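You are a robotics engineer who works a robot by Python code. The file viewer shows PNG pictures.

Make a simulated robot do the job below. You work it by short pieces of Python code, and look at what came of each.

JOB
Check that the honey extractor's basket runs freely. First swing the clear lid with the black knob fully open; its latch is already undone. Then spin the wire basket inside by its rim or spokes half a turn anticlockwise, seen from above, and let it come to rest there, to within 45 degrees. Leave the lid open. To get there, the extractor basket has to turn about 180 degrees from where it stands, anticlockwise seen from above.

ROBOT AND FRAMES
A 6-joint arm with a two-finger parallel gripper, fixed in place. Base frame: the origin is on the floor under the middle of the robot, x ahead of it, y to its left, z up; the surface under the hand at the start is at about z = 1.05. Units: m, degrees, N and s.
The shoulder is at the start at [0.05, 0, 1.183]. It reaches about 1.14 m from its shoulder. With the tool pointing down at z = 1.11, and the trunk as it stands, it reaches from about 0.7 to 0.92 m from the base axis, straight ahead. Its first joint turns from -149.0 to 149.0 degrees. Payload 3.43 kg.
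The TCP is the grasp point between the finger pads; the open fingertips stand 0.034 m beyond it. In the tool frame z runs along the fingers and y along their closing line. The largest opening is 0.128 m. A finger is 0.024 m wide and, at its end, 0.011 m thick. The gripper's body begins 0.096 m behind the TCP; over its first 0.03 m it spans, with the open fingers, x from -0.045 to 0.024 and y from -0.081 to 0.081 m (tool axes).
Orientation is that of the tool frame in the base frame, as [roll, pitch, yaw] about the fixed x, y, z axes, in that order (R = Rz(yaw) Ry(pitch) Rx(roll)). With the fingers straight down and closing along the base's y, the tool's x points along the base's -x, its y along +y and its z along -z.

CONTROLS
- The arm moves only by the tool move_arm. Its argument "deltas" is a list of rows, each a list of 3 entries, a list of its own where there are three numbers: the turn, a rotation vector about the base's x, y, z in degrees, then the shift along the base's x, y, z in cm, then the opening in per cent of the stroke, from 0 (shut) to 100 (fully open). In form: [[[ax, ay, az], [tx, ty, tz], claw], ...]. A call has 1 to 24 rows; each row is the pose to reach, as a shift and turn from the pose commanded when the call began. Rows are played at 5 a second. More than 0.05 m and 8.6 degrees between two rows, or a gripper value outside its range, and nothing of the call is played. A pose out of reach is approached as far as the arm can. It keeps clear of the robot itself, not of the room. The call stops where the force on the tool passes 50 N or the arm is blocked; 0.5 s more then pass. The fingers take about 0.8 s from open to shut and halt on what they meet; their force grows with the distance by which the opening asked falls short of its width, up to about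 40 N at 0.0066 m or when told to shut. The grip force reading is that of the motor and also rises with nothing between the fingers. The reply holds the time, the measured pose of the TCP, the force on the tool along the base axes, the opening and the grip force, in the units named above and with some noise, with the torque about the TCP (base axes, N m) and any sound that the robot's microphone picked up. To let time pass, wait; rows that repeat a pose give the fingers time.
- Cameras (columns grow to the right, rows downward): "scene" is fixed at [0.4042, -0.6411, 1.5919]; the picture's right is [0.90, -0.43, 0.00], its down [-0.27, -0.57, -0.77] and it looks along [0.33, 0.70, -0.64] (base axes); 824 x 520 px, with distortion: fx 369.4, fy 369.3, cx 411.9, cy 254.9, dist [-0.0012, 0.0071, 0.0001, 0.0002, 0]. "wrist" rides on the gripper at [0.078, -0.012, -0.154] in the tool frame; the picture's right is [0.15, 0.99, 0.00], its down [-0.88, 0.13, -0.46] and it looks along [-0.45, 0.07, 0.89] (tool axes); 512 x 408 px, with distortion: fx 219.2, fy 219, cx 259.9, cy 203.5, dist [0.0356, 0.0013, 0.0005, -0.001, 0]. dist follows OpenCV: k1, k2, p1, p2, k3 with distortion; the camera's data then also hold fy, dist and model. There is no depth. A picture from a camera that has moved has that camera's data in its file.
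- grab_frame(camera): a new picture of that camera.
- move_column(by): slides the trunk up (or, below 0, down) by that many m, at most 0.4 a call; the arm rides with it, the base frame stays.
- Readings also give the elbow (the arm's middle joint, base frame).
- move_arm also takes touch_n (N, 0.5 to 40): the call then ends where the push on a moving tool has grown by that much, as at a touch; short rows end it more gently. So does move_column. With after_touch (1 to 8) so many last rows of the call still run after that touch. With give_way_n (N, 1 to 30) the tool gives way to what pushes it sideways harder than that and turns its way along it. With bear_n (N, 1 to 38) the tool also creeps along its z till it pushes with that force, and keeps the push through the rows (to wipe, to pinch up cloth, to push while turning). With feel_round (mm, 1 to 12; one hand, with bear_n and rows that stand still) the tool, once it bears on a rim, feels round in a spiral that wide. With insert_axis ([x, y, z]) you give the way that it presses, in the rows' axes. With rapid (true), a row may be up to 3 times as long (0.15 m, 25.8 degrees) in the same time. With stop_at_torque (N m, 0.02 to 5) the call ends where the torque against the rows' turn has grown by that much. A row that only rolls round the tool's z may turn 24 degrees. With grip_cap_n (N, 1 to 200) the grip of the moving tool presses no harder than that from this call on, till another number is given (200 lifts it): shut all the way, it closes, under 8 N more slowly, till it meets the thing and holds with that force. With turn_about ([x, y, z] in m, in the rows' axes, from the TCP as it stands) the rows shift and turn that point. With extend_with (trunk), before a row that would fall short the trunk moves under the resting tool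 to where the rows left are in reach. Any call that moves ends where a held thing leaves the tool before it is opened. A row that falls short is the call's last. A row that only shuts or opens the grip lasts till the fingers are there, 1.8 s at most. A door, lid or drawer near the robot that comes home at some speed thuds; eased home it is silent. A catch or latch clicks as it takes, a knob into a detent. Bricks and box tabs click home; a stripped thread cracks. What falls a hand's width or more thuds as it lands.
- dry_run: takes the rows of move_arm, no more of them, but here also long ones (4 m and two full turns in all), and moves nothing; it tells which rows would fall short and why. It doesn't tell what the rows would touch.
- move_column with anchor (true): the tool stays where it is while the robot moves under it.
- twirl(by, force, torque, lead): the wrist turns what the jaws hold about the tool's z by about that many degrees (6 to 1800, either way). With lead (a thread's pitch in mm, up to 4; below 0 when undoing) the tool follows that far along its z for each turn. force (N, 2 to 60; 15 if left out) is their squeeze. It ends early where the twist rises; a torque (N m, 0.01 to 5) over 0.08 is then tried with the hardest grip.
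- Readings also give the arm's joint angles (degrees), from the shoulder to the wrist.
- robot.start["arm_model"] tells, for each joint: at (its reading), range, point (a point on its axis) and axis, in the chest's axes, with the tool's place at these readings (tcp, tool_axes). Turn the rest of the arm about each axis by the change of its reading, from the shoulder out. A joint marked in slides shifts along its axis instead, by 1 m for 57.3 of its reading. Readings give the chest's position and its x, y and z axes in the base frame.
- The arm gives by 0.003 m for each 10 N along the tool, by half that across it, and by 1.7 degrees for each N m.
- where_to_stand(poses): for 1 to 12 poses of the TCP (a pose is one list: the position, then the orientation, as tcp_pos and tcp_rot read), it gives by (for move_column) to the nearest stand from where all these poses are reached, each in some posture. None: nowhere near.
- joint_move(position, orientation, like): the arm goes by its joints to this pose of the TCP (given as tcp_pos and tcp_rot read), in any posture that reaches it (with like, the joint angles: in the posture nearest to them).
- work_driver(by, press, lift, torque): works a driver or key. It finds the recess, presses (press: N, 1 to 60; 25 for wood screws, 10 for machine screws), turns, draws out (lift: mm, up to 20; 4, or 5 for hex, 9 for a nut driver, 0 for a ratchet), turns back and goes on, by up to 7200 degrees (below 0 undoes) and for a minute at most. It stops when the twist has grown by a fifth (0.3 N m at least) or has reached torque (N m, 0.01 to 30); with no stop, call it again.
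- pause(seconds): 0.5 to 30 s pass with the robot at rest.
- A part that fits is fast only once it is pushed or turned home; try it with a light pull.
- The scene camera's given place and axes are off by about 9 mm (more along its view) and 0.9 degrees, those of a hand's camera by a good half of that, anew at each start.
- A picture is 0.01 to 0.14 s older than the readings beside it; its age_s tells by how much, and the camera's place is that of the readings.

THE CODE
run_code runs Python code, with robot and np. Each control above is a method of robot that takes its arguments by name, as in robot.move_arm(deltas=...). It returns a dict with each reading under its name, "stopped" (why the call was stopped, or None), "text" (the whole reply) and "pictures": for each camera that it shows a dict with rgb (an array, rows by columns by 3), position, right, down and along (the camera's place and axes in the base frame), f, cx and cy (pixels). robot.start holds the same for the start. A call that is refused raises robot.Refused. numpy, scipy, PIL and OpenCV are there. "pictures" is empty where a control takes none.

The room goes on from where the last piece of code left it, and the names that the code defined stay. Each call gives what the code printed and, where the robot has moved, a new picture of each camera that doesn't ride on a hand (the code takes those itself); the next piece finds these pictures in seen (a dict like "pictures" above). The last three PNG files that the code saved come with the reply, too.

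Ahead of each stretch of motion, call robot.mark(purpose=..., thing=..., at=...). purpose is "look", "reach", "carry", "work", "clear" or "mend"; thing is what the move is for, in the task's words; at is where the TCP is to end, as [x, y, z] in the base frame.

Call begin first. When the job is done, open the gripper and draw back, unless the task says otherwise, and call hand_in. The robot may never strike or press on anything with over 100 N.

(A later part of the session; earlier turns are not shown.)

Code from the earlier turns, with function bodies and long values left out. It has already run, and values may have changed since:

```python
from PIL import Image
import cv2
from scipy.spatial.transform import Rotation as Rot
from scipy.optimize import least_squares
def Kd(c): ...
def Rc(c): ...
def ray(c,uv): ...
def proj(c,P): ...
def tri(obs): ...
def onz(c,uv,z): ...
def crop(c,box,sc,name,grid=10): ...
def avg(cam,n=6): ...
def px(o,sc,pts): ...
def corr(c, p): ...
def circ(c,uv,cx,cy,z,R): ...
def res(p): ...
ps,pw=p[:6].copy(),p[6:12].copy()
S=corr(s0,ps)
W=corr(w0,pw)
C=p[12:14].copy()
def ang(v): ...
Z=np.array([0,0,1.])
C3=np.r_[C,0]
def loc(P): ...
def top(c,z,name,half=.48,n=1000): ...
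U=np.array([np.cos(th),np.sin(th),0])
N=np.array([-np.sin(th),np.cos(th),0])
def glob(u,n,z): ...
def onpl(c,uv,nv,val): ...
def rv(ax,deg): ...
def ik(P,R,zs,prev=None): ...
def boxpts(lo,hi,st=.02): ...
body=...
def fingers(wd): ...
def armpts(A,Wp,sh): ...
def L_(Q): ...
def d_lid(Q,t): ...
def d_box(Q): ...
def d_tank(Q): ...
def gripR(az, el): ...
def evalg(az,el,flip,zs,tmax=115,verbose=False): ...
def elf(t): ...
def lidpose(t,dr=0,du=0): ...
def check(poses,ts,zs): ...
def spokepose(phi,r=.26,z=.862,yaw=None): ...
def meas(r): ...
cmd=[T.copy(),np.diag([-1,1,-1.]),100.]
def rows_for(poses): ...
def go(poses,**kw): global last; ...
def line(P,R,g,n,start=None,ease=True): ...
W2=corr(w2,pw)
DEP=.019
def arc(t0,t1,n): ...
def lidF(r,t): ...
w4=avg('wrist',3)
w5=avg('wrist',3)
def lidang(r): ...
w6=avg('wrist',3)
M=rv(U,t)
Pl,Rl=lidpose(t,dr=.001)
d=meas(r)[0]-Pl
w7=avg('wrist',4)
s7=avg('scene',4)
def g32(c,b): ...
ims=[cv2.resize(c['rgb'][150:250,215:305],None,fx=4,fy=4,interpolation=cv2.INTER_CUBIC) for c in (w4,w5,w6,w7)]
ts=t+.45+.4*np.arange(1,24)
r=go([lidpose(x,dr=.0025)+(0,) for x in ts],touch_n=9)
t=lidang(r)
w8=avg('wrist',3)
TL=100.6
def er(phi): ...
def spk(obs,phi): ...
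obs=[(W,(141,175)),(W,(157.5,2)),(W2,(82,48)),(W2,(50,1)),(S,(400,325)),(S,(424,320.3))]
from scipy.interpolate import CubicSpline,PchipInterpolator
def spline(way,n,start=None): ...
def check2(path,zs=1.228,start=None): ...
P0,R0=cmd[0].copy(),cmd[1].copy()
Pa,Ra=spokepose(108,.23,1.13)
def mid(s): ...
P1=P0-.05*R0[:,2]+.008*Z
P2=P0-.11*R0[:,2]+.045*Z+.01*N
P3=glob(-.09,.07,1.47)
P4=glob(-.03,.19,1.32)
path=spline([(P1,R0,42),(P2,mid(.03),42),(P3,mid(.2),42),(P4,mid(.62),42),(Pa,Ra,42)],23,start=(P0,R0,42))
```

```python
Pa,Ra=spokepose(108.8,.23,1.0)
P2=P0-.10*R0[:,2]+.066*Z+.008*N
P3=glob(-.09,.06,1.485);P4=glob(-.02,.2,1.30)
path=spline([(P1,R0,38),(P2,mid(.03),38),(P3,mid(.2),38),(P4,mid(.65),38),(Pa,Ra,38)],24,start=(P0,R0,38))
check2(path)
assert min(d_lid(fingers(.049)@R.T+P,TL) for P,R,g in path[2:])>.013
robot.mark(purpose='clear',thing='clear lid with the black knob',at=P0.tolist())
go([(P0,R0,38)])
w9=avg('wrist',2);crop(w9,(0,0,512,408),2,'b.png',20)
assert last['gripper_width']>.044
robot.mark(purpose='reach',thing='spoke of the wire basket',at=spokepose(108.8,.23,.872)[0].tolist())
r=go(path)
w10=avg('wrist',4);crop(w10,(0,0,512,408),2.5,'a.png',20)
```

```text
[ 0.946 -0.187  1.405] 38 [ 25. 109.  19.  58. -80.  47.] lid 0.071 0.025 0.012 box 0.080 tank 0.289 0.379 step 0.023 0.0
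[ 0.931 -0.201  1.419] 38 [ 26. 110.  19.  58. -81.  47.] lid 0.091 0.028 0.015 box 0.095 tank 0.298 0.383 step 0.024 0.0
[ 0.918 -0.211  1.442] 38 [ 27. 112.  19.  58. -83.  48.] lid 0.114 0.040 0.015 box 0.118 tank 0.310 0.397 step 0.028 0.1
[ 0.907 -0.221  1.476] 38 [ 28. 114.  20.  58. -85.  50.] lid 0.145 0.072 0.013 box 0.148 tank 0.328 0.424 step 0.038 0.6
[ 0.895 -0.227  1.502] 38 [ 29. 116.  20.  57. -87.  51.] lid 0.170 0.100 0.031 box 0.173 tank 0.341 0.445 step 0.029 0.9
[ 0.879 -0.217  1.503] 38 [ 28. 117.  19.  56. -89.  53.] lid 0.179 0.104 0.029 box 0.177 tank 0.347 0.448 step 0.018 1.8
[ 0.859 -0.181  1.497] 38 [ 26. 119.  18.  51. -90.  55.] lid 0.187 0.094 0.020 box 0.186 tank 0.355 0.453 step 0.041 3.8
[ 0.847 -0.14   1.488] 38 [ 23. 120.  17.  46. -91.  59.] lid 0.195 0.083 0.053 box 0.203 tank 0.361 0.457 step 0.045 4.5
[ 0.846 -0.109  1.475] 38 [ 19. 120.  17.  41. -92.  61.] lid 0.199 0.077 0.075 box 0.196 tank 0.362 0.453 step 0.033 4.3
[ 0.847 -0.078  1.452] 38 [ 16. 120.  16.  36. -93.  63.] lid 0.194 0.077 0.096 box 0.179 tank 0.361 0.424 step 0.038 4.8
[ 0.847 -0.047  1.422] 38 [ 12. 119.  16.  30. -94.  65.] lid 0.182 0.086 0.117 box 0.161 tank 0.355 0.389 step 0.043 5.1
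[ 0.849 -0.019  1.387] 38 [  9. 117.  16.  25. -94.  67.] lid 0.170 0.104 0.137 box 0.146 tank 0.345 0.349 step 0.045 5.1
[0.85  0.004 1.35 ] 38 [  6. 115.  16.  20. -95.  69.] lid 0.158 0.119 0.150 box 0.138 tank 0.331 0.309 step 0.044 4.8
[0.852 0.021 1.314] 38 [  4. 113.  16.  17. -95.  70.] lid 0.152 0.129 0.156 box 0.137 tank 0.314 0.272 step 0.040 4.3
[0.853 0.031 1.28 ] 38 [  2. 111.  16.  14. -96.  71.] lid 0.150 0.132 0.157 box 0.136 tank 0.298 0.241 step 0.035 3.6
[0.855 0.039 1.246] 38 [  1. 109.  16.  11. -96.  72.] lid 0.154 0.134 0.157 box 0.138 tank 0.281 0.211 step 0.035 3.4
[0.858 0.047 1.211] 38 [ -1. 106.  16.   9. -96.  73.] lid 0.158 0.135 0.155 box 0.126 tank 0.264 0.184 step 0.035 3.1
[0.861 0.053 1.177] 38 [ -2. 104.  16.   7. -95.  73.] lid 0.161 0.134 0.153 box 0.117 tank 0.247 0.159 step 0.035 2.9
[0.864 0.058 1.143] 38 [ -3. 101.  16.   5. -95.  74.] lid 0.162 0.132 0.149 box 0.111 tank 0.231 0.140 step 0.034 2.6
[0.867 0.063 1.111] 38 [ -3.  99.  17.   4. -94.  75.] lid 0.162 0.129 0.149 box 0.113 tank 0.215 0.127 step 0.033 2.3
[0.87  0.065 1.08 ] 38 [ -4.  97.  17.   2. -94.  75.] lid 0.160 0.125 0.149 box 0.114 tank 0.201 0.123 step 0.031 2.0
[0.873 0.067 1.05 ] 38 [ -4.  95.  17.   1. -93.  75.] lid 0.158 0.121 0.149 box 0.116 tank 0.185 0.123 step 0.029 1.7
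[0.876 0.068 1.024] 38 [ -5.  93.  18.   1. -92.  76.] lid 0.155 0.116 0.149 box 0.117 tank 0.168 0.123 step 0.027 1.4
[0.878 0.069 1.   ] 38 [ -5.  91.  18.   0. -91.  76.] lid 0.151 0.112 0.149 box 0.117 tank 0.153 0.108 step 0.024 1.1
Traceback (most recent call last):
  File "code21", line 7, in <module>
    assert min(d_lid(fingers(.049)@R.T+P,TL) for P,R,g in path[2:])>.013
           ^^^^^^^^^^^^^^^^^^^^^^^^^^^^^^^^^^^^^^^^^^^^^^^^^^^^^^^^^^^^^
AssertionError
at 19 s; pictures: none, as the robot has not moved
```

```python
P2=P0-.10*R0[:,2]+.066*Z+.0*N
P3=glob(-.09,.06,1.49)
path=spline([(P1,R0,38),(P2,mid(.03),38),(P3,mid(.2),38),(P4,mid(.65),38),(Pa+.02*Z,Ra,38)],24,start=(P0,R0,38))
cl=[round(d_lid(fingers(.049)@R.T+P,TL),3) for P,R,g in path[:9]];print(cl)
st=np.linalg.norm(np.diff([x[0] for x in path],axis=0),axis=1).max();print(st)
assert min(cl[1:])>.013 and st<.05
robot.mark(purpose='clear',thing='clear lid with the black knob',at=P0.tolist())
go([(P0,R0,38)])
w9=avg('wrist',2);crop(w9,(0,0,512,408),2,'b.png',20)
assert last['gripper_width']>.044
robot.mark(purpose='reach',thing='spoke of the wire basket',at=spokepose(108.8,.23,.872)[0].tolist())
r=go(path)
w10=avg('wrist',4);crop(w10,(0,0,512,408),2.5,'a.png',20)
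```

```text
[np.float64(0.011), np.float64(0.014), np.float64(0.017), np.float64(0.018), np.float64(0.035), np.float64(0.032), np.float64(0.019), np.float64(0.045), np.float64(0.071)]
0.046189656780123094
t: 20.5
tcp_pos: [0.961, -0.1747, 1.3927]
tcp_rot: [117.3, -17.6, 124.0]
ft_force: [0.2, 0.4, -0.3]
mean force: [-0.64, 0.79, 1.32]
moment: [0.02, -0.01, -0.02]
gripper_width: 0.0482
grasp_force: 0.0
joint angles: [23.5, 108.4, 0.0, 19.5, 57.4, -78.2, 47.0]
elbow: [0.7129, -0.2884, 1.4689]
joints allow a turn about the tool's z of: [120.0, -220.0]
trunk travel left (down, up): [-0.703, 0.007]
chest position: [-0.0004, 0.0006, 1.2281]
chest axes: [[1.0, 0.0, 0.0002], [0.0, 1.0, -0.0001], [-0.0002, 0.0001, 1.0]]
stopped None err mm [ 0.9 -1.5 -1.5] deg [0. 0. 0.]
t: 25.7
tcp_pos: [0.879, 0.0652, 1.0189]
tcp_rot: [180.0, 0.4, 108.3]
ft_force: [-0.1, -0.5, 0.4]
moment: [-0.01, -0.03, 0.0]
gripper_width: 0.0482
grasp_force: 0.1
joint angles: [-4.7, 92.5, 0.0, 17.8, -0.5, -92.4, 76.5]
elbow: [0.7785, 0.0592, 1.2626]
joints allow a turn about the tool's z of: [90.0, -240.0]
trunk travel left (down, up): [-0.703, 0.007]
chest position: [-0.0003, 0.0005, 1.2282]
chest axes: [[1.0, 0.0, 0.0001], [0.0, 1.0, 0.0], [-0.0001, 0.0, 1.0]]
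stopped None err mm [ 0.6 -3.4 -1.1] deg [-0.4 -0.1 -0.5]
at 26 s; pictures: scene, b.png, a.png
```

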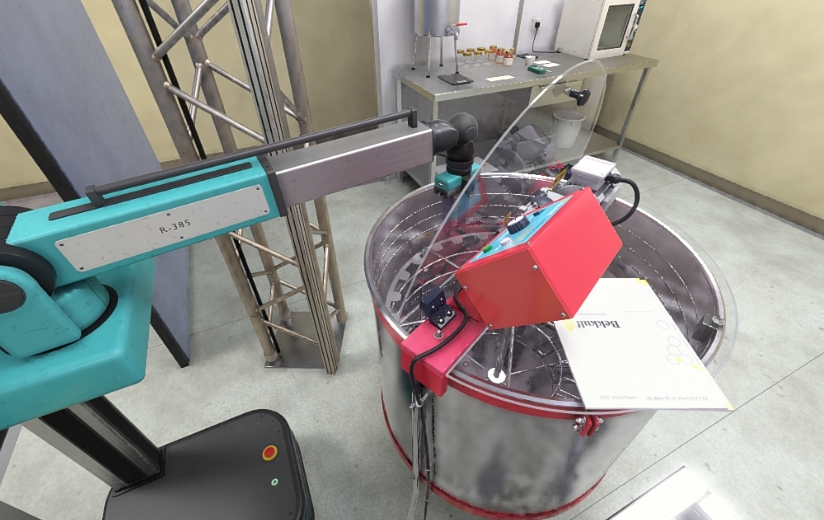

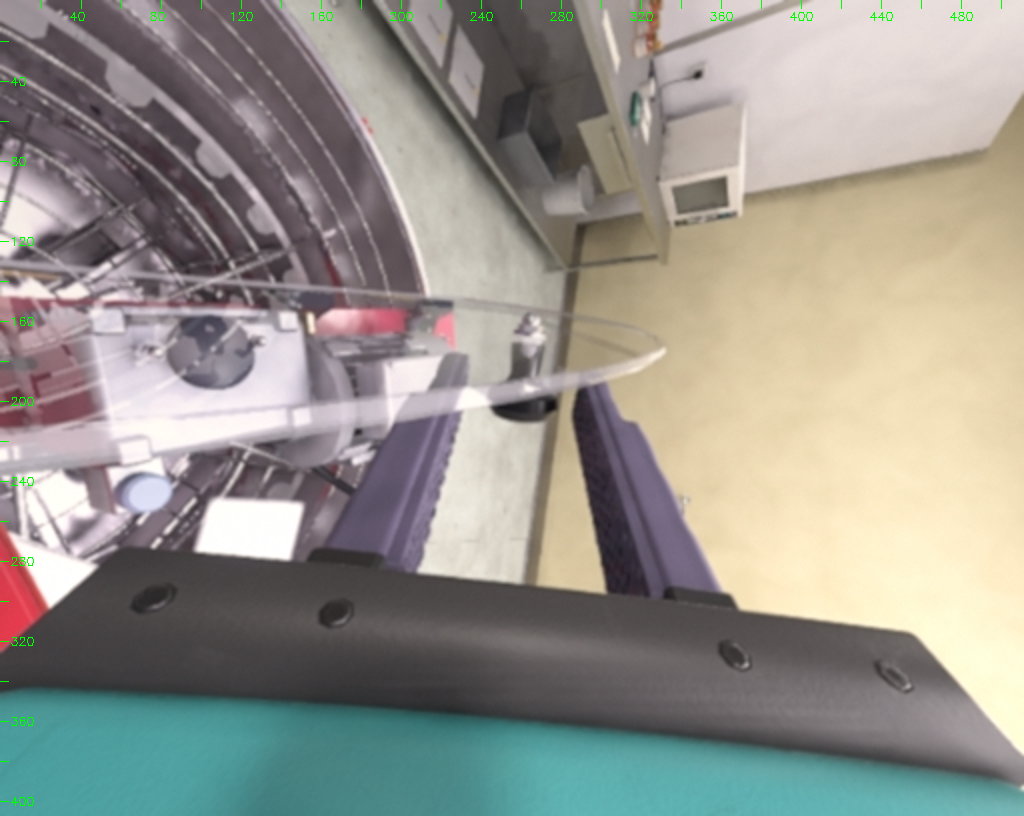

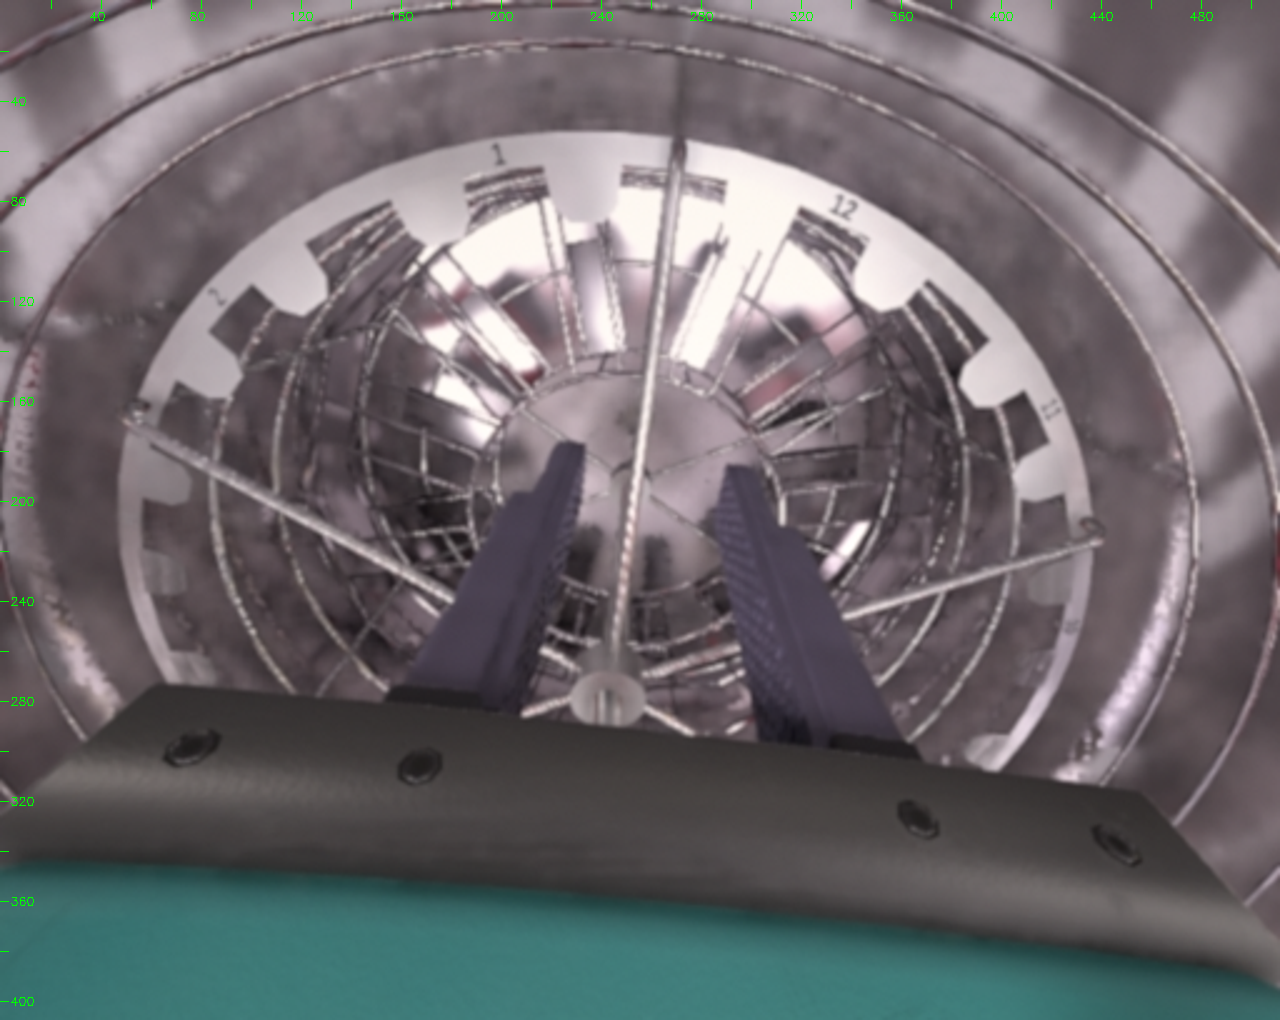

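```python
W10=corr(w10,pw);s10=avg('scene',4)
print('knob in scene predicted',proj(S,P0+DEP*R0[:,2]))
sp={0:[(W10,(271,58)),(W10,(262,140)),(W10,(247,255)),(W,(188,181.5)),(W,(312.5,158.5)),(W2,(110,60)),(W2,(160,50)),(S,(424.5,247)),(S,(459,267.5))],
 60:[(W10,(51,168)),(W10,(179,239)),(W,(141,175)),(W,(157.5,2)),(W2,(82,48)),(W2,(50,1)),(S,(400,325)),(S,(424,320.3))],
 -60:[(W10,(439,216)),(W10,(339,245)),(W,(203,243)),(W,(253,284))]}
def rs(x):
    o=[]
    for d,L in sp.items():
        for c,uv in L:
            q=proj(c,[np.r_[x[:2],x[2]]+er(x[3]+d)*rr for rr in np.linspace(0,.37,38)])
            i=min(np.argmin(np.linalg.norm(q-uv,axis=1)),36);t_=q[i+1]-q[i];t_/=np.linalg.norm(t_);e=uv-q[i];o.append(t_[0]*e[1]-t_[1]*e[0])
    return o
f2=least_squares(rs,[*C,.855,108.8],x_scale=[.01,.01,.01,1],diff_step=1e-4);print(f2.x,f2.fun.round(1))
print(tri([(W10,(242.5,279)),(W2,(93.5,69))]))
top(W10,.855,'a.png')
def spokepose(phi,r=.24,z=.872,lean=0):
    R=rv(er(phi),lean)@rv(Z,phi-180)@np.diag([-1,1,-1.])
    return np.r_[f2.x[:2],z-.018]+r*er(phi)-.018*R[:,2],R
for rr in (.22,.24):
  for ln in (0,10):
    print(rr,ln);check2([spokepose(f_,rr,.872,ln*(f_-109)/60)+(30,) for f_ in (109,139,159,169)]+[spokepose(169,rr,.915,ln)+(30,)])
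```

```text
knob in scene predicted [[582.6276  95.9361]]
[  0.9524  -0.1503   0.8592 108.8665] [-0.8  0.9  1.1 -0.8 -1.6  0.1  0.5 -1.2 -0.7  0.5 -1.3  0.6  0.6 -1.6  1.6  0.1 -0.1  1.6  1.  -0.5 -1. ]
(array([ 0.9524, -0.1516,  0.8718]), [0.0005510050471821944, 0.0005510050471821501])
0.22 0
[0.881 0.058 0.872] 30 [ -4.  82.  18.  -0. -82.  75.] lid 0.122 0.118 0.183 box 0.110 tank 0.057 0.049 step 0.148 0.2
[ 0.786 -0.006  0.872] 30 [  0.  82.  13.   0. -82.  41.] lid 0.104 0.088 0.162 box 0.078 tank 0.053 0.048 step 0.114 30.0
[ 0.747 -0.071  0.872] 30 [  6.  81.  11.  -0. -81.  15.] lid 0.063 0.044 0.134 box 0.020 tank 0.052 0.048 step 0.076 20.0
[ 0.736 -0.108  0.872] 30 [  9.  81.  11.   0. -81.   2.] lid 0.035 0.016 0.123 box 0.003 tank 0.053 0.048 step 0.038 10.0
[ 0.736 -0.108  0.915] 30 [  9.  84.  10.   0. -84.   2.] lid 0.040 0.015 0.082 box 0.000 tank 0.088 0.050 step 0.043 0.0
0.22 10
[0.881 0.058 0.872] 30 [ -4.  82.  18.  -0. -82.  75.] lid 0.122 0.118 0.183 box 0.110 tank 0.057 0.049 step 0.148 0.2
[ 0.787 -0.005  0.872] 30 [ -1.  82.  14.  -4. -85.  42.] lid 0.113 0.088 0.164 box 0.084 tank 0.052 0.049 step 0.112 30.4
[ 0.748 -0.069  0.872] 30 [  3.  81.  11.  -8. -84.  19.] lid 0.088 0.059 0.137 box 0.038 tank 0.049 0.047 step 0.075 20.3
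[ 0.737 -0.105  0.872] 30 [  5.  81.  11. -10. -82.   7.] lid 0.070 0.048 0.125 box 0.013 tank 0.049 0.046 step 0.038 10.1
[ 0.737 -0.105  0.915] 30 [  5.  84.  10. -10. -85.   7.] lid 0.075 0.010 0.086 box 0.005 tank 0.083 0.048 step 0.043 0.0
0.24 0
[0.874 0.077 0.872] 30 [ -5.  82.  18.   0. -82.  76.] lid 0.141 0.137 0.198 box 0.129 tank 0.055 0.029 step 0.148 0.2
[0.771 0.007 0.872] 30 [ -1.  81.  12.  -0. -81.  42.] lid 0.122 0.101 0.175 box 0.096 tank 0.050 0.028 step 0.124 30.0
[ 0.728 -0.064  0.872] 30 [  5.  81.  10.   0. -81.  16.] lid 0.076 0.058 0.141 box 0.034 tank 0.049 0.028 step 0.083 20.0
[ 0.717 -0.104  0.872] 30 [  9.  81.   9.   0. -81.   2.] lid 0.046 0.028 0.126 box 0.003 tank 0.050 0.028 step 0.042 10.0
[ 0.717 -0.104  0.915] 30 [  9.  84.   9.   0. -84.   2.] lid 0.051 0.021 0.087 box 0.000 tank 0.086 0.032 step 0.043 0.0
0.24 10
[0.874 0.077 0.872] 30 [ -5.  82.  18.   0. -82.  76.] lid 0.141 0.137 0.198 box 0.129 tank 0.055 0.029 step 0.148 0.2
[0.772 0.008 0.872] 30 [ -2.  81.  13.  -4. -85.  43.] lid 0.131 0.102 0.177 box 0.102 tank 0.049 0.029 step 0.123 30.4
[ 0.729 -0.062  0.872] 30 [  2.  81.  10.  -8. -83.  20.] lid 0.102 0.065 0.145 box 0.051 tank 0.047 0.027 step 0.082 20.3
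[ 0.717 -0.101  0.872] 30 [  5.  80.  10. -10. -82.   8.] lid 0.081 0.054 0.129 box 0.023 tank 0.046 0.027 step 0.041 10.1
[ 0.717 -0.101  0.915] 30 [  5.  84.   9. -10. -85.   7.] lid 0.086 0.012 0.093 box 0.016 tank 0.082 0.030 step 0.043 0.0
at 26 s; pictures: a.png
```

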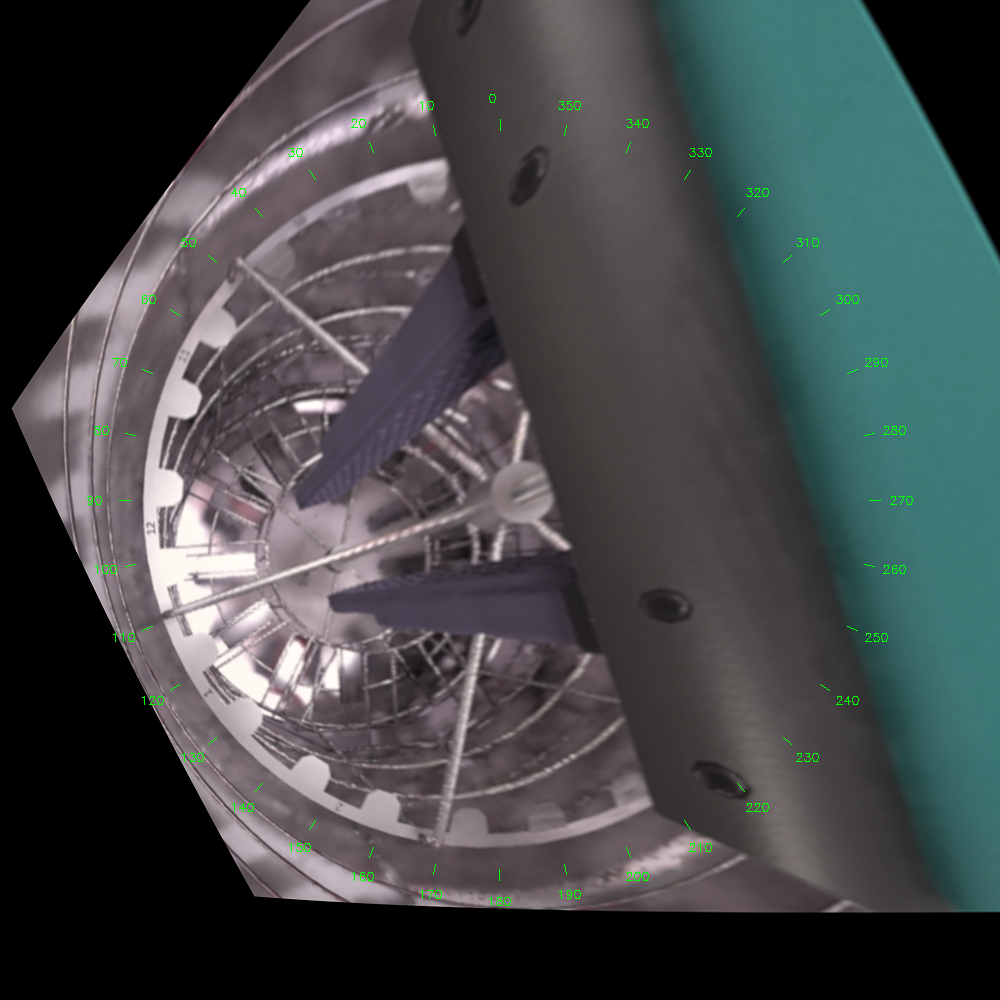

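```python
RR=.235;ZG=.876
def sp_(phi,dz=0):
    P,R=spokepose(phi,RR,ZG,np.interp(phi,[109,160],[0,10]));return P-dz*R[:,2],R
check2([sp_(160)+(30,),sp_(160,.035)+(30,),sp_(165)+(30,),sp_(165,.03)+(30,),sp_(100)+(30,)])
P,R=sp_(108.9)
robot.mark(purpose='reach',thing='spoke of the wire basket',at=P.tolist())
r=go(line(P,R,26,9)+[(P,R,0)],grip_cap_n=14)
w11=avg('wrist',3);crop(w11,(0,0,512,408),2.5,'a.png',20)
```

```text
[ 0.733 -0.067  0.876] 30 [  2.  81.  11. -10. -84.  19.] lid 0.101 0.058 0.139 box 0.047 tank 0.049 0.032 step 0.246 52.1
[ 0.735 -0.061  0.91 ] 30 [  2.  84.  11. -10. -87.  19.] lid 0.109 0.038 0.116 box 0.047 tank 0.078 0.032 step 0.035 0.0
[ 0.726 -0.086  0.876] 30 [  4.  81.  10. -10. -83.  13.] lid 0.089 0.052 0.131 box 0.032 tank 0.049 0.032 step 0.044 5.0
[ 0.728 -0.081  0.905] 30 [  3.  83.  10. -10. -85.  13.] lid 0.096 0.028 0.109 box 0.033 tank 0.074 0.032 step 0.030 0.0
[0.912 0.081 0.876] 30 [ -5.  83.  20.   0. -83.  85.] lid 0.130 0.116 0.184 box 0.106 tank 0.061 0.034 step 0.247 65.7
t: 30.1
tcp_pos: [0.8784, 0.0681, 0.8754]
tcp_rot: [-179.7, 0.5, 108.1]
ft_force: [0.0, -0.6, 0.6]
moment: [-0.03, -0.05, 0.03]
gripper_width: 0.0082
grasp_force: 25.3
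joint angles: [-5.0, 82.7, 0.0, 18.2, -0.5, -82.7, 76.8]
elbow: [0.7789, 0.0624, 1.1345]
joints allow a turn about the tool's z of: [90.0, -250.0]
trunk travel left (down, up): [-0.703, 0.007]
chest position: [-0.0002, 0.0004, 1.2281]
chest axes: [[1.0, 0.0, 0.0001], [0.0, 1.0, 0.0001], [-0.0001, -0.0001, 1.0]]
stopped None err mm [ 2.2 -4.  -0.6] deg [-0.6  0.1 -0.8]
at 30 s; pictures: scene, a.png
```

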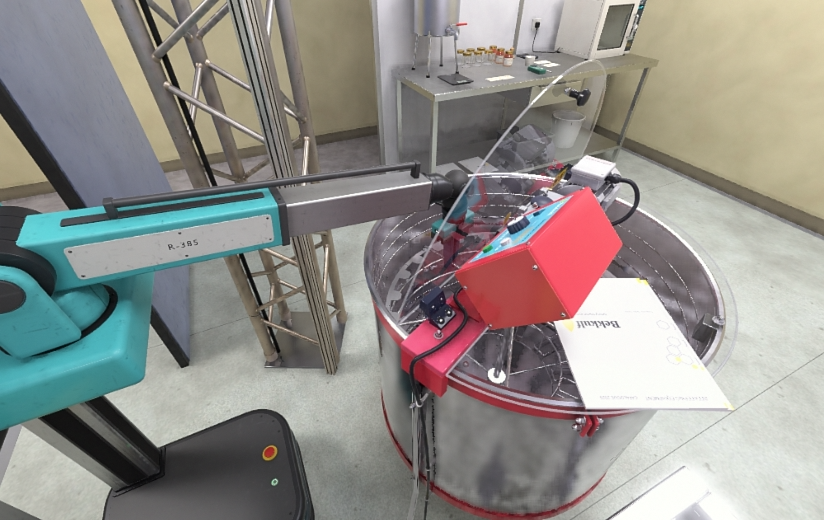

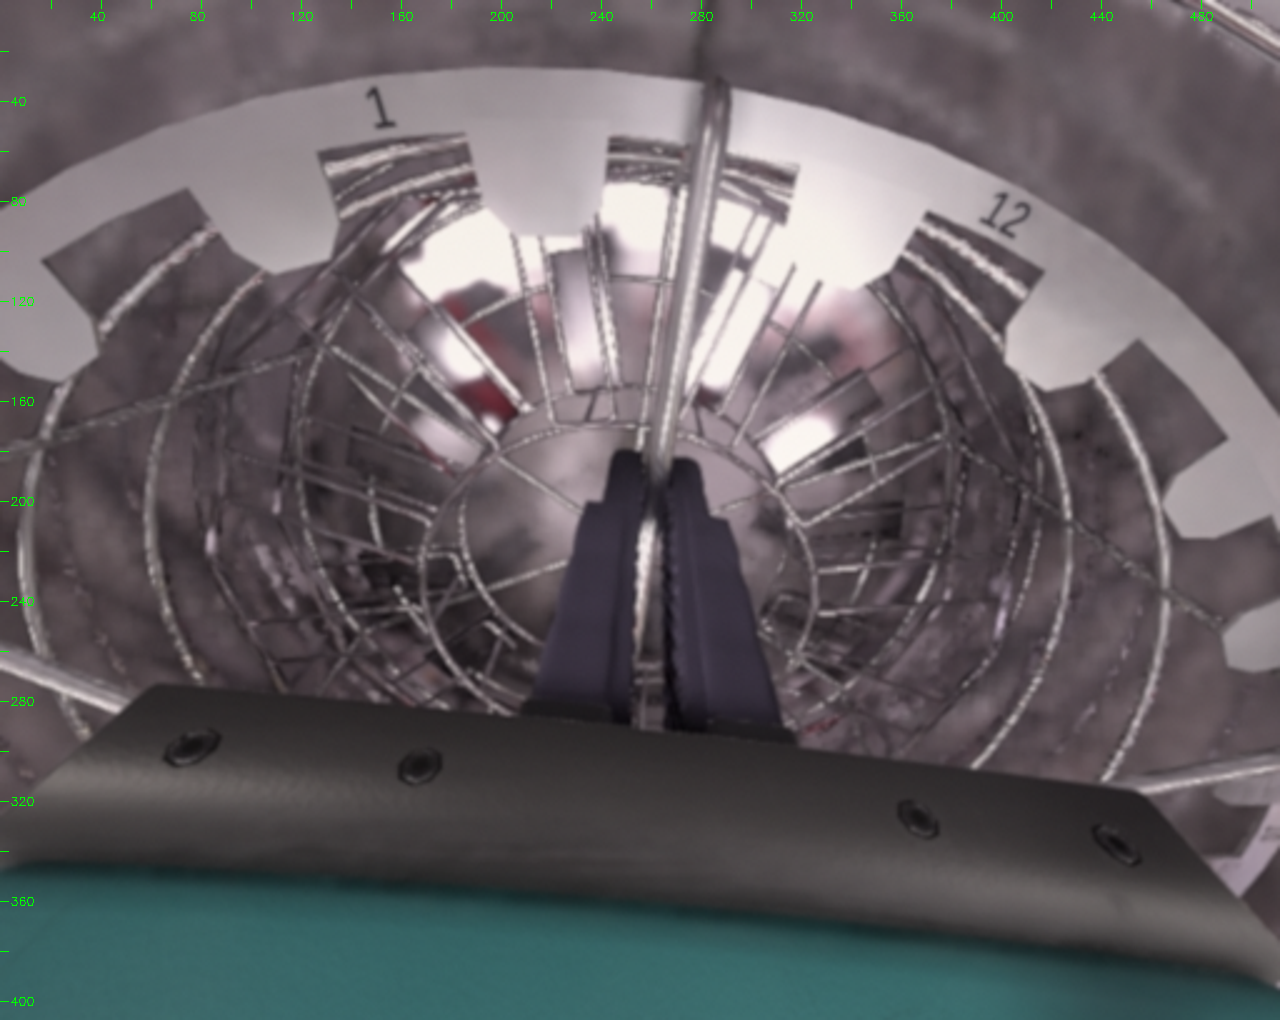

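```python
cmd[0],cmd[1]=meas(r)
def pol(r):
    P,R=meas(r);d=(P+.018*R[:,2])[:2]-f2.x[:2];return np.hypot(*d),ang(d)
RR,ph=pol(r);ZG=cmd[0][2];print(RR,ph)
def stroke(a,b,n):
    x=np.arange(1,n+1)/n;x=.15*x+.85*(3*x*x-2*x**3)
    return [sp_(a+(b-a)*s)+(0,) for s in x]
robot.mark(purpose='work',thing='wire basket',at=sp_(161)[0].tolist())
r=go(stroke(ph,161,15));print(pol(r))
w12=avg('wrist',3);crop(w12,(0,0,512,408),2.5,'a.png',20)
```

```text
0.23040814139253943 108.7347536076677
t: 33.5
tcp_pos: [0.7319, -0.0708, 0.875]
tcp_rot: [-170.4, -0.3, 160.9]
ft_force: [-5.6, 0.9, 0.0]
moment: [-0.05, 0.04, -0.23]
gripper_width: 0.0082
grasp_force: 25.0
joint angles: [2.7, 81.0, 0.0, 10.7, -9.2, -84.1, 17.6]
elbow: [0.6487, -0.0276, 1.1325]
joints allow a turn about the tool's z of: [150.0, -190.0]
trunk travel left (down, up): [-0.703, 0.007]
chest position: [-0.0005, 0.0005, 1.2281]
chest axes: [[1.0, 0.0, 0.0003], [0.0, 1.0, 0.0], [-0.0003, 0.0, 1.0]]
stopped None err mm [-3.6  1.5 -0.1] deg [ 0.5  0.2 -0.1]
(np.float64(0.23442645611160237), np.float64(160.90931449320848))
at 34 s; pictures: scene, a.png
```

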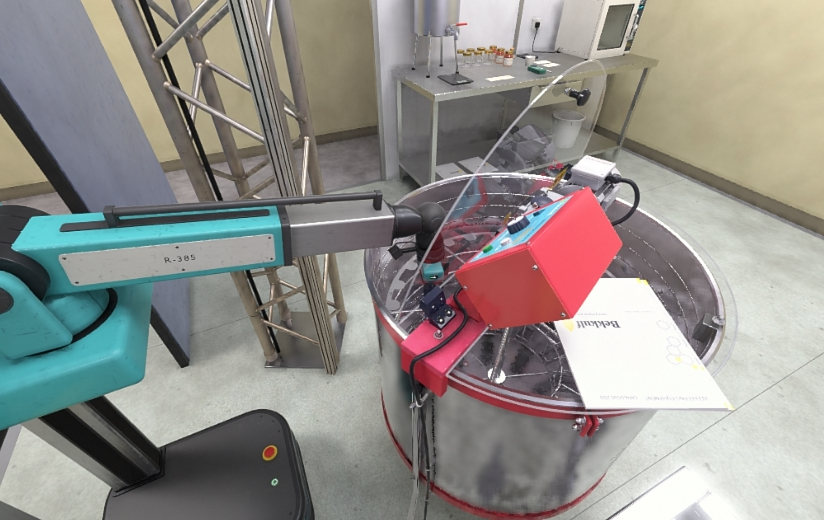

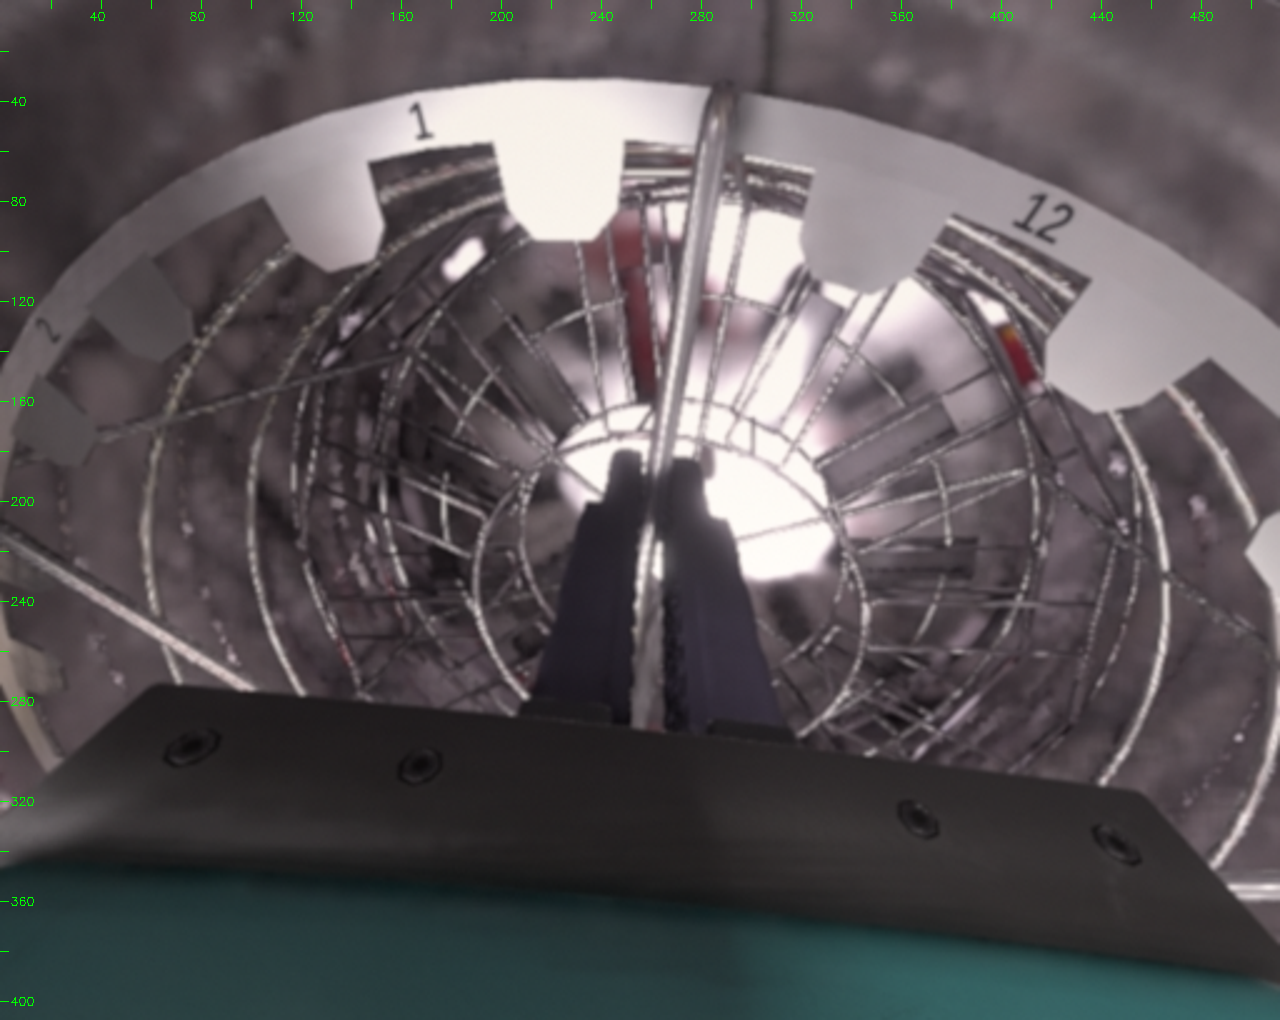

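```python
Pe,Re=cmd[0].copy(),cmd[1].copy()
f2.x[:2]+=[-.002,-.002];RR=.2325
def back(a,b,n=12,g=30):
    x=np.arange(1,n+1)/n;x=.4*x+.6*(3*x*x-2*x**3)
    return [(cmd[0].copy(),cmd[1].copy(),g),sp_(a,.012)+(g,),sp_(a-.3,.028)+(g,)]+[sp_(a-.3+(b-a+.3)*s,.038)+(g,) for s in x]
robot.mark(purpose='reach',thing='next spoke of the wire basket',at=sp_(101)[0].tolist())
r=go(back(160.5,100.5));print(pol(r))
w13=avg('wrist',3);W13=corr(w13,pw);crop(w13,(0,0,512,408),2.5,'a.png',20)
print(proj(W13,[np.r_[f2.x[:2],.858]+er(100.5)*x for x in (.1,.23,.33)]))
```

```text
t: 37.8
tcp_pos: [0.907, 0.0776, 0.9133]
tcp_rot: [179.9, 0.0, 100.8]
ft_force: [0.3, -0.3, 0.4]
moment: [0.01, -0.01, 0.02]
gripper_width: 0.0384
grasp_force: 0.2
joint angles: [-5.2, 85.4, 0.0, 19.7, 0.0, -85.2, 84.4]
elbow: [0.8089, 0.0717, 1.1667]
joints allow a turn about the tool's z of: [80.0, -250.0]
trunk travel left (down, up): [-0.703, 0.007]
chest position: [-0.0002, 0.0006, 1.2281]
chest axes: [[1.0, 0.0, 0.0001], [0.0, 1.0, -0.0001], [-0.0001, 0.0001, 1.0]]
stopped None err mm [-1.   1.3 -0.1] deg [ 0.  -0.1  0.3]
(np.float64(0.2339329647466379), np.float64(100.6748320410451))
[[244.6778 281.5845]
 [260.0633 187.9241]
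 [278.958   72.0096]]
at 38 s; pictures: scene, a.png
```

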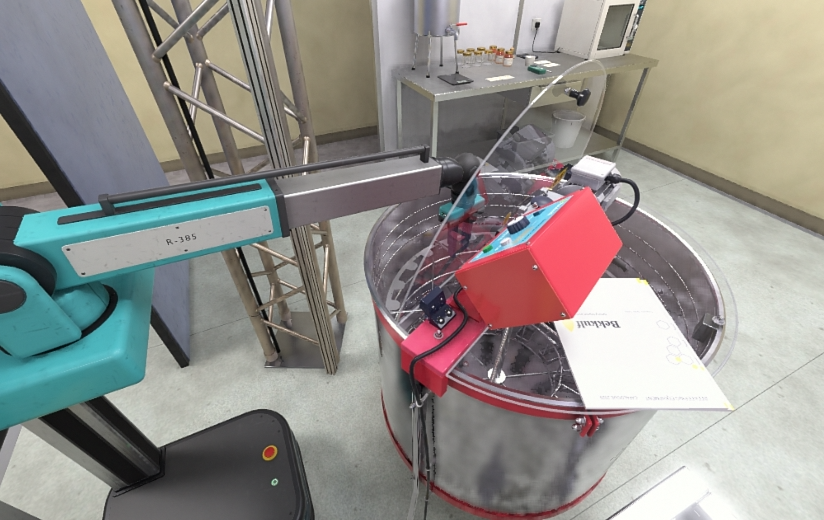

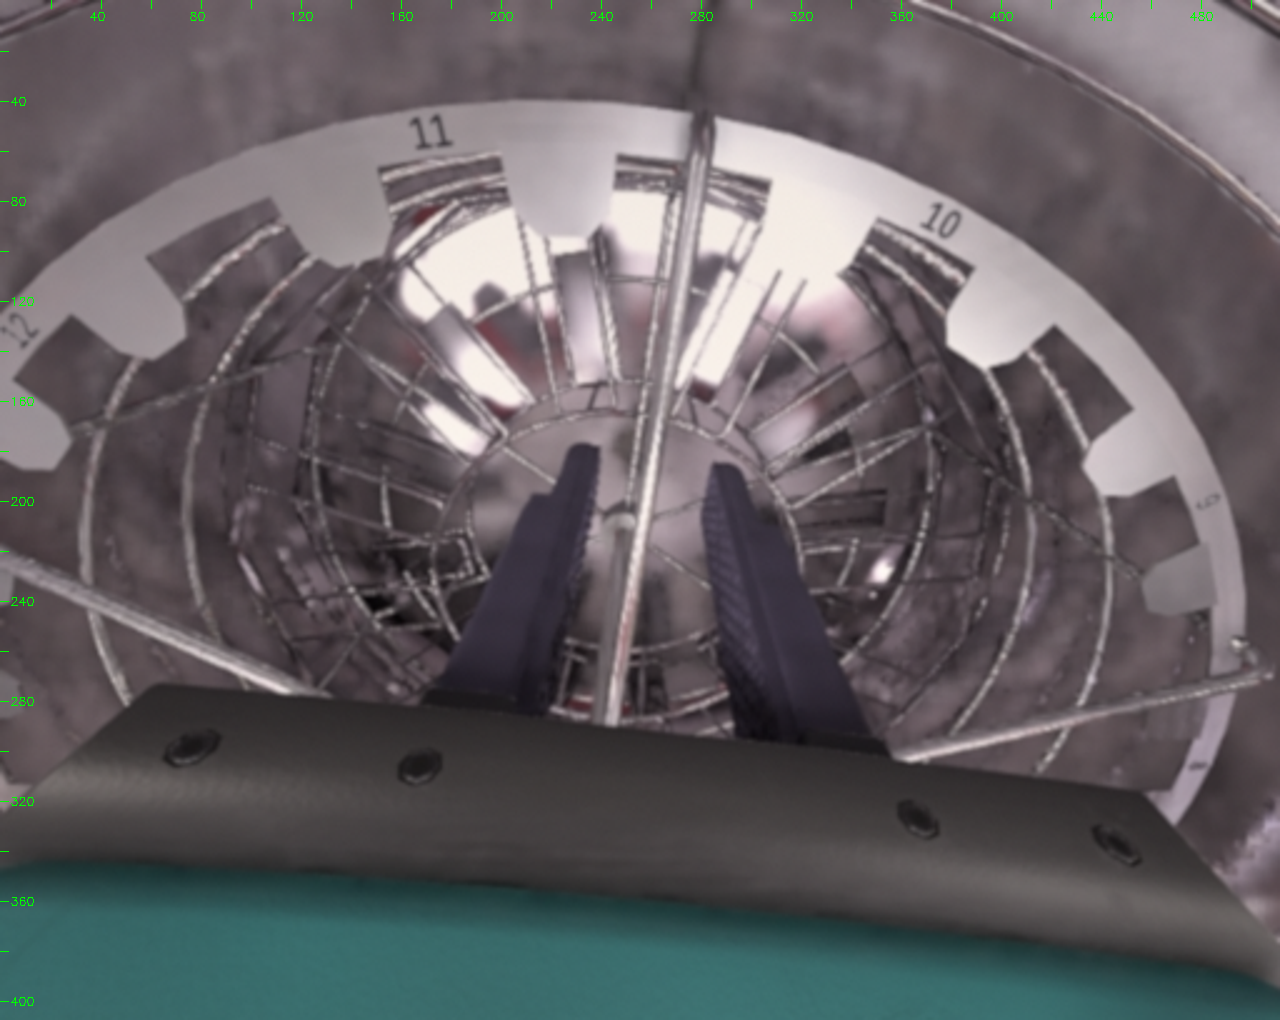

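```python
P,R=sp_(100.5)
robot.mark(purpose='reach',thing='spoke of the wire basket',at=P.tolist())
r=go(line(P,R,22,4)+[(P,R,0)])
assert not r['stopped'] and .005<r['gripper_width']<.011
robot.mark(purpose='work',thing='wire basket',at=sp_(162.5)[0].tolist())
r=go(stroke(100.5,162.5,17));print(pol(r))
assert not r['stopped'] and np.linalg.norm(r['ft_force'])<15
robot.mark(purpose='reach',thing='next spoke of the wire basket',at=sp_(102.5)[0].tolist())
r=go(back(162.5,102.5));print(pol(r))
w14=avg('wrist',3);W14=corr(w14,pw);crop(w14,(0,0,512,408),2.5,'a.png',20)
print(proj(W14,[np.r_[f2.x[:2],.858]+er(102.5)*x for x in (.1,.23,.33)]))
check2([sp_(165)+(30,),sp_(165,.03)+(30,)])
```

```text
t: 40.7
tcp_pos: [0.9074, 0.0792, 0.875]
tcp_rot: [179.8, 0.0, 100.8]
ft_force: [0.4, 0.3, 0.4]
moment: [0.01, -0.04, -0.03]
gripper_width: 0.0084
grasp_force: 20.0
joint angles: [-5.2, 82.9, 0.0, 19.8, 0.0, -82.7, 84.5]
elbow: [0.8078, 0.0702, 1.1338]
joints allow a turn about the tool's z of: [80.0, -250.0]
trunk travel left (down, up): [-0.703, 0.007]
chest position: [-0.0003, -0.0003, 1.2282]
chest axes: [[1.0, 0.0, -0.0001], [0.0, 1.0, 0.0], [0.0001, 0.0, 1.0]]
stopped None err mm [-0.6  2.9 -0.4] deg [ 0.  -0.2  0.3]
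t: 44.6
tcp_pos: [0.7292, -0.076, 0.8742]
tcp_rot: [-170.5, 0.1, 162.5]
ft_force: [3.0, 1.1, 1.2]
moment: [-0.01, -0.01, -0.07]
gripper_width: 0.0083
grasp_force: 20.3
joint angles: [3.2, 80.9, 0.0, 10.4, -9.4, -83.3, 15.7]
elbow: [0.6416, -0.0323, 1.1331]
joints allow a turn about the tool's z of: [150.0, -180.0]
trunk travel left (down, up): [-0.703, 0.007]
chest position: [-0.0003, -0.0002, 1.2283]
chest axes: [[1.0, 0.0, 0.0], [0.0, 1.0, -0.0001], [0.0, 0.0001, 1.0]]
stopped None err mm [-0.4  3.4 -0.9] deg [ 0.4 -0.2  0. ]
(np.float64(0.23385666392175425), np.float64(161.69824720099908))
t: 48.4
tcp_pos: [0.8985, 0.0767, 0.9132]
tcp_rot: [179.7, 0.0, 102.6]
ft_force: [-0.2, 0.2, 0.2]
moment: [0.01, -0.02, 0.02]
gripper_width: 0.0381
grasp_force: 0.1
joint angles: [-5.2, 85.3, 0.0, 19.2, -0.1, -85.0, 82.7]
elbow: [0.7976, 0.069, 1.165]
joints allow a turn about the tool's z of: [90.0, -250.0]
trunk travel left (down, up): [-0.703, 0.007]
chest position: [-0.0005, -0.0003, 1.2282]
chest axes: [[1.0, 0.0, 0.0], [0.0, 1.0, 0.0], [0.0, 0.0, 1.0]]
stopped None err mm [-1.5  2.  -0.2] deg [ 0.1 -0.3  0.1]
(np.float64(0.2347784937619372), np.float64(102.73910015163047))
[[243.8786 282.423 ]
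 [258.4411 188.5242]
 [276.3858  71.6944]]
[ 0.727 -0.089  0.875] 30 [  4.  81.  10. -10. -83.  12.] lid 0.087 0.052 0.130 box 0.029 tank 0.049 0.033 step 0.242 63.2
[ 0.728 -0.084  0.905] 30 [  4.  83.  10. -10. -85.  12.] lid 0.093 0.027 0.108 box 0.030 tank 0.074 0.033 step 0.030 0.0
at 48 s; pictures: scene, a.png
```

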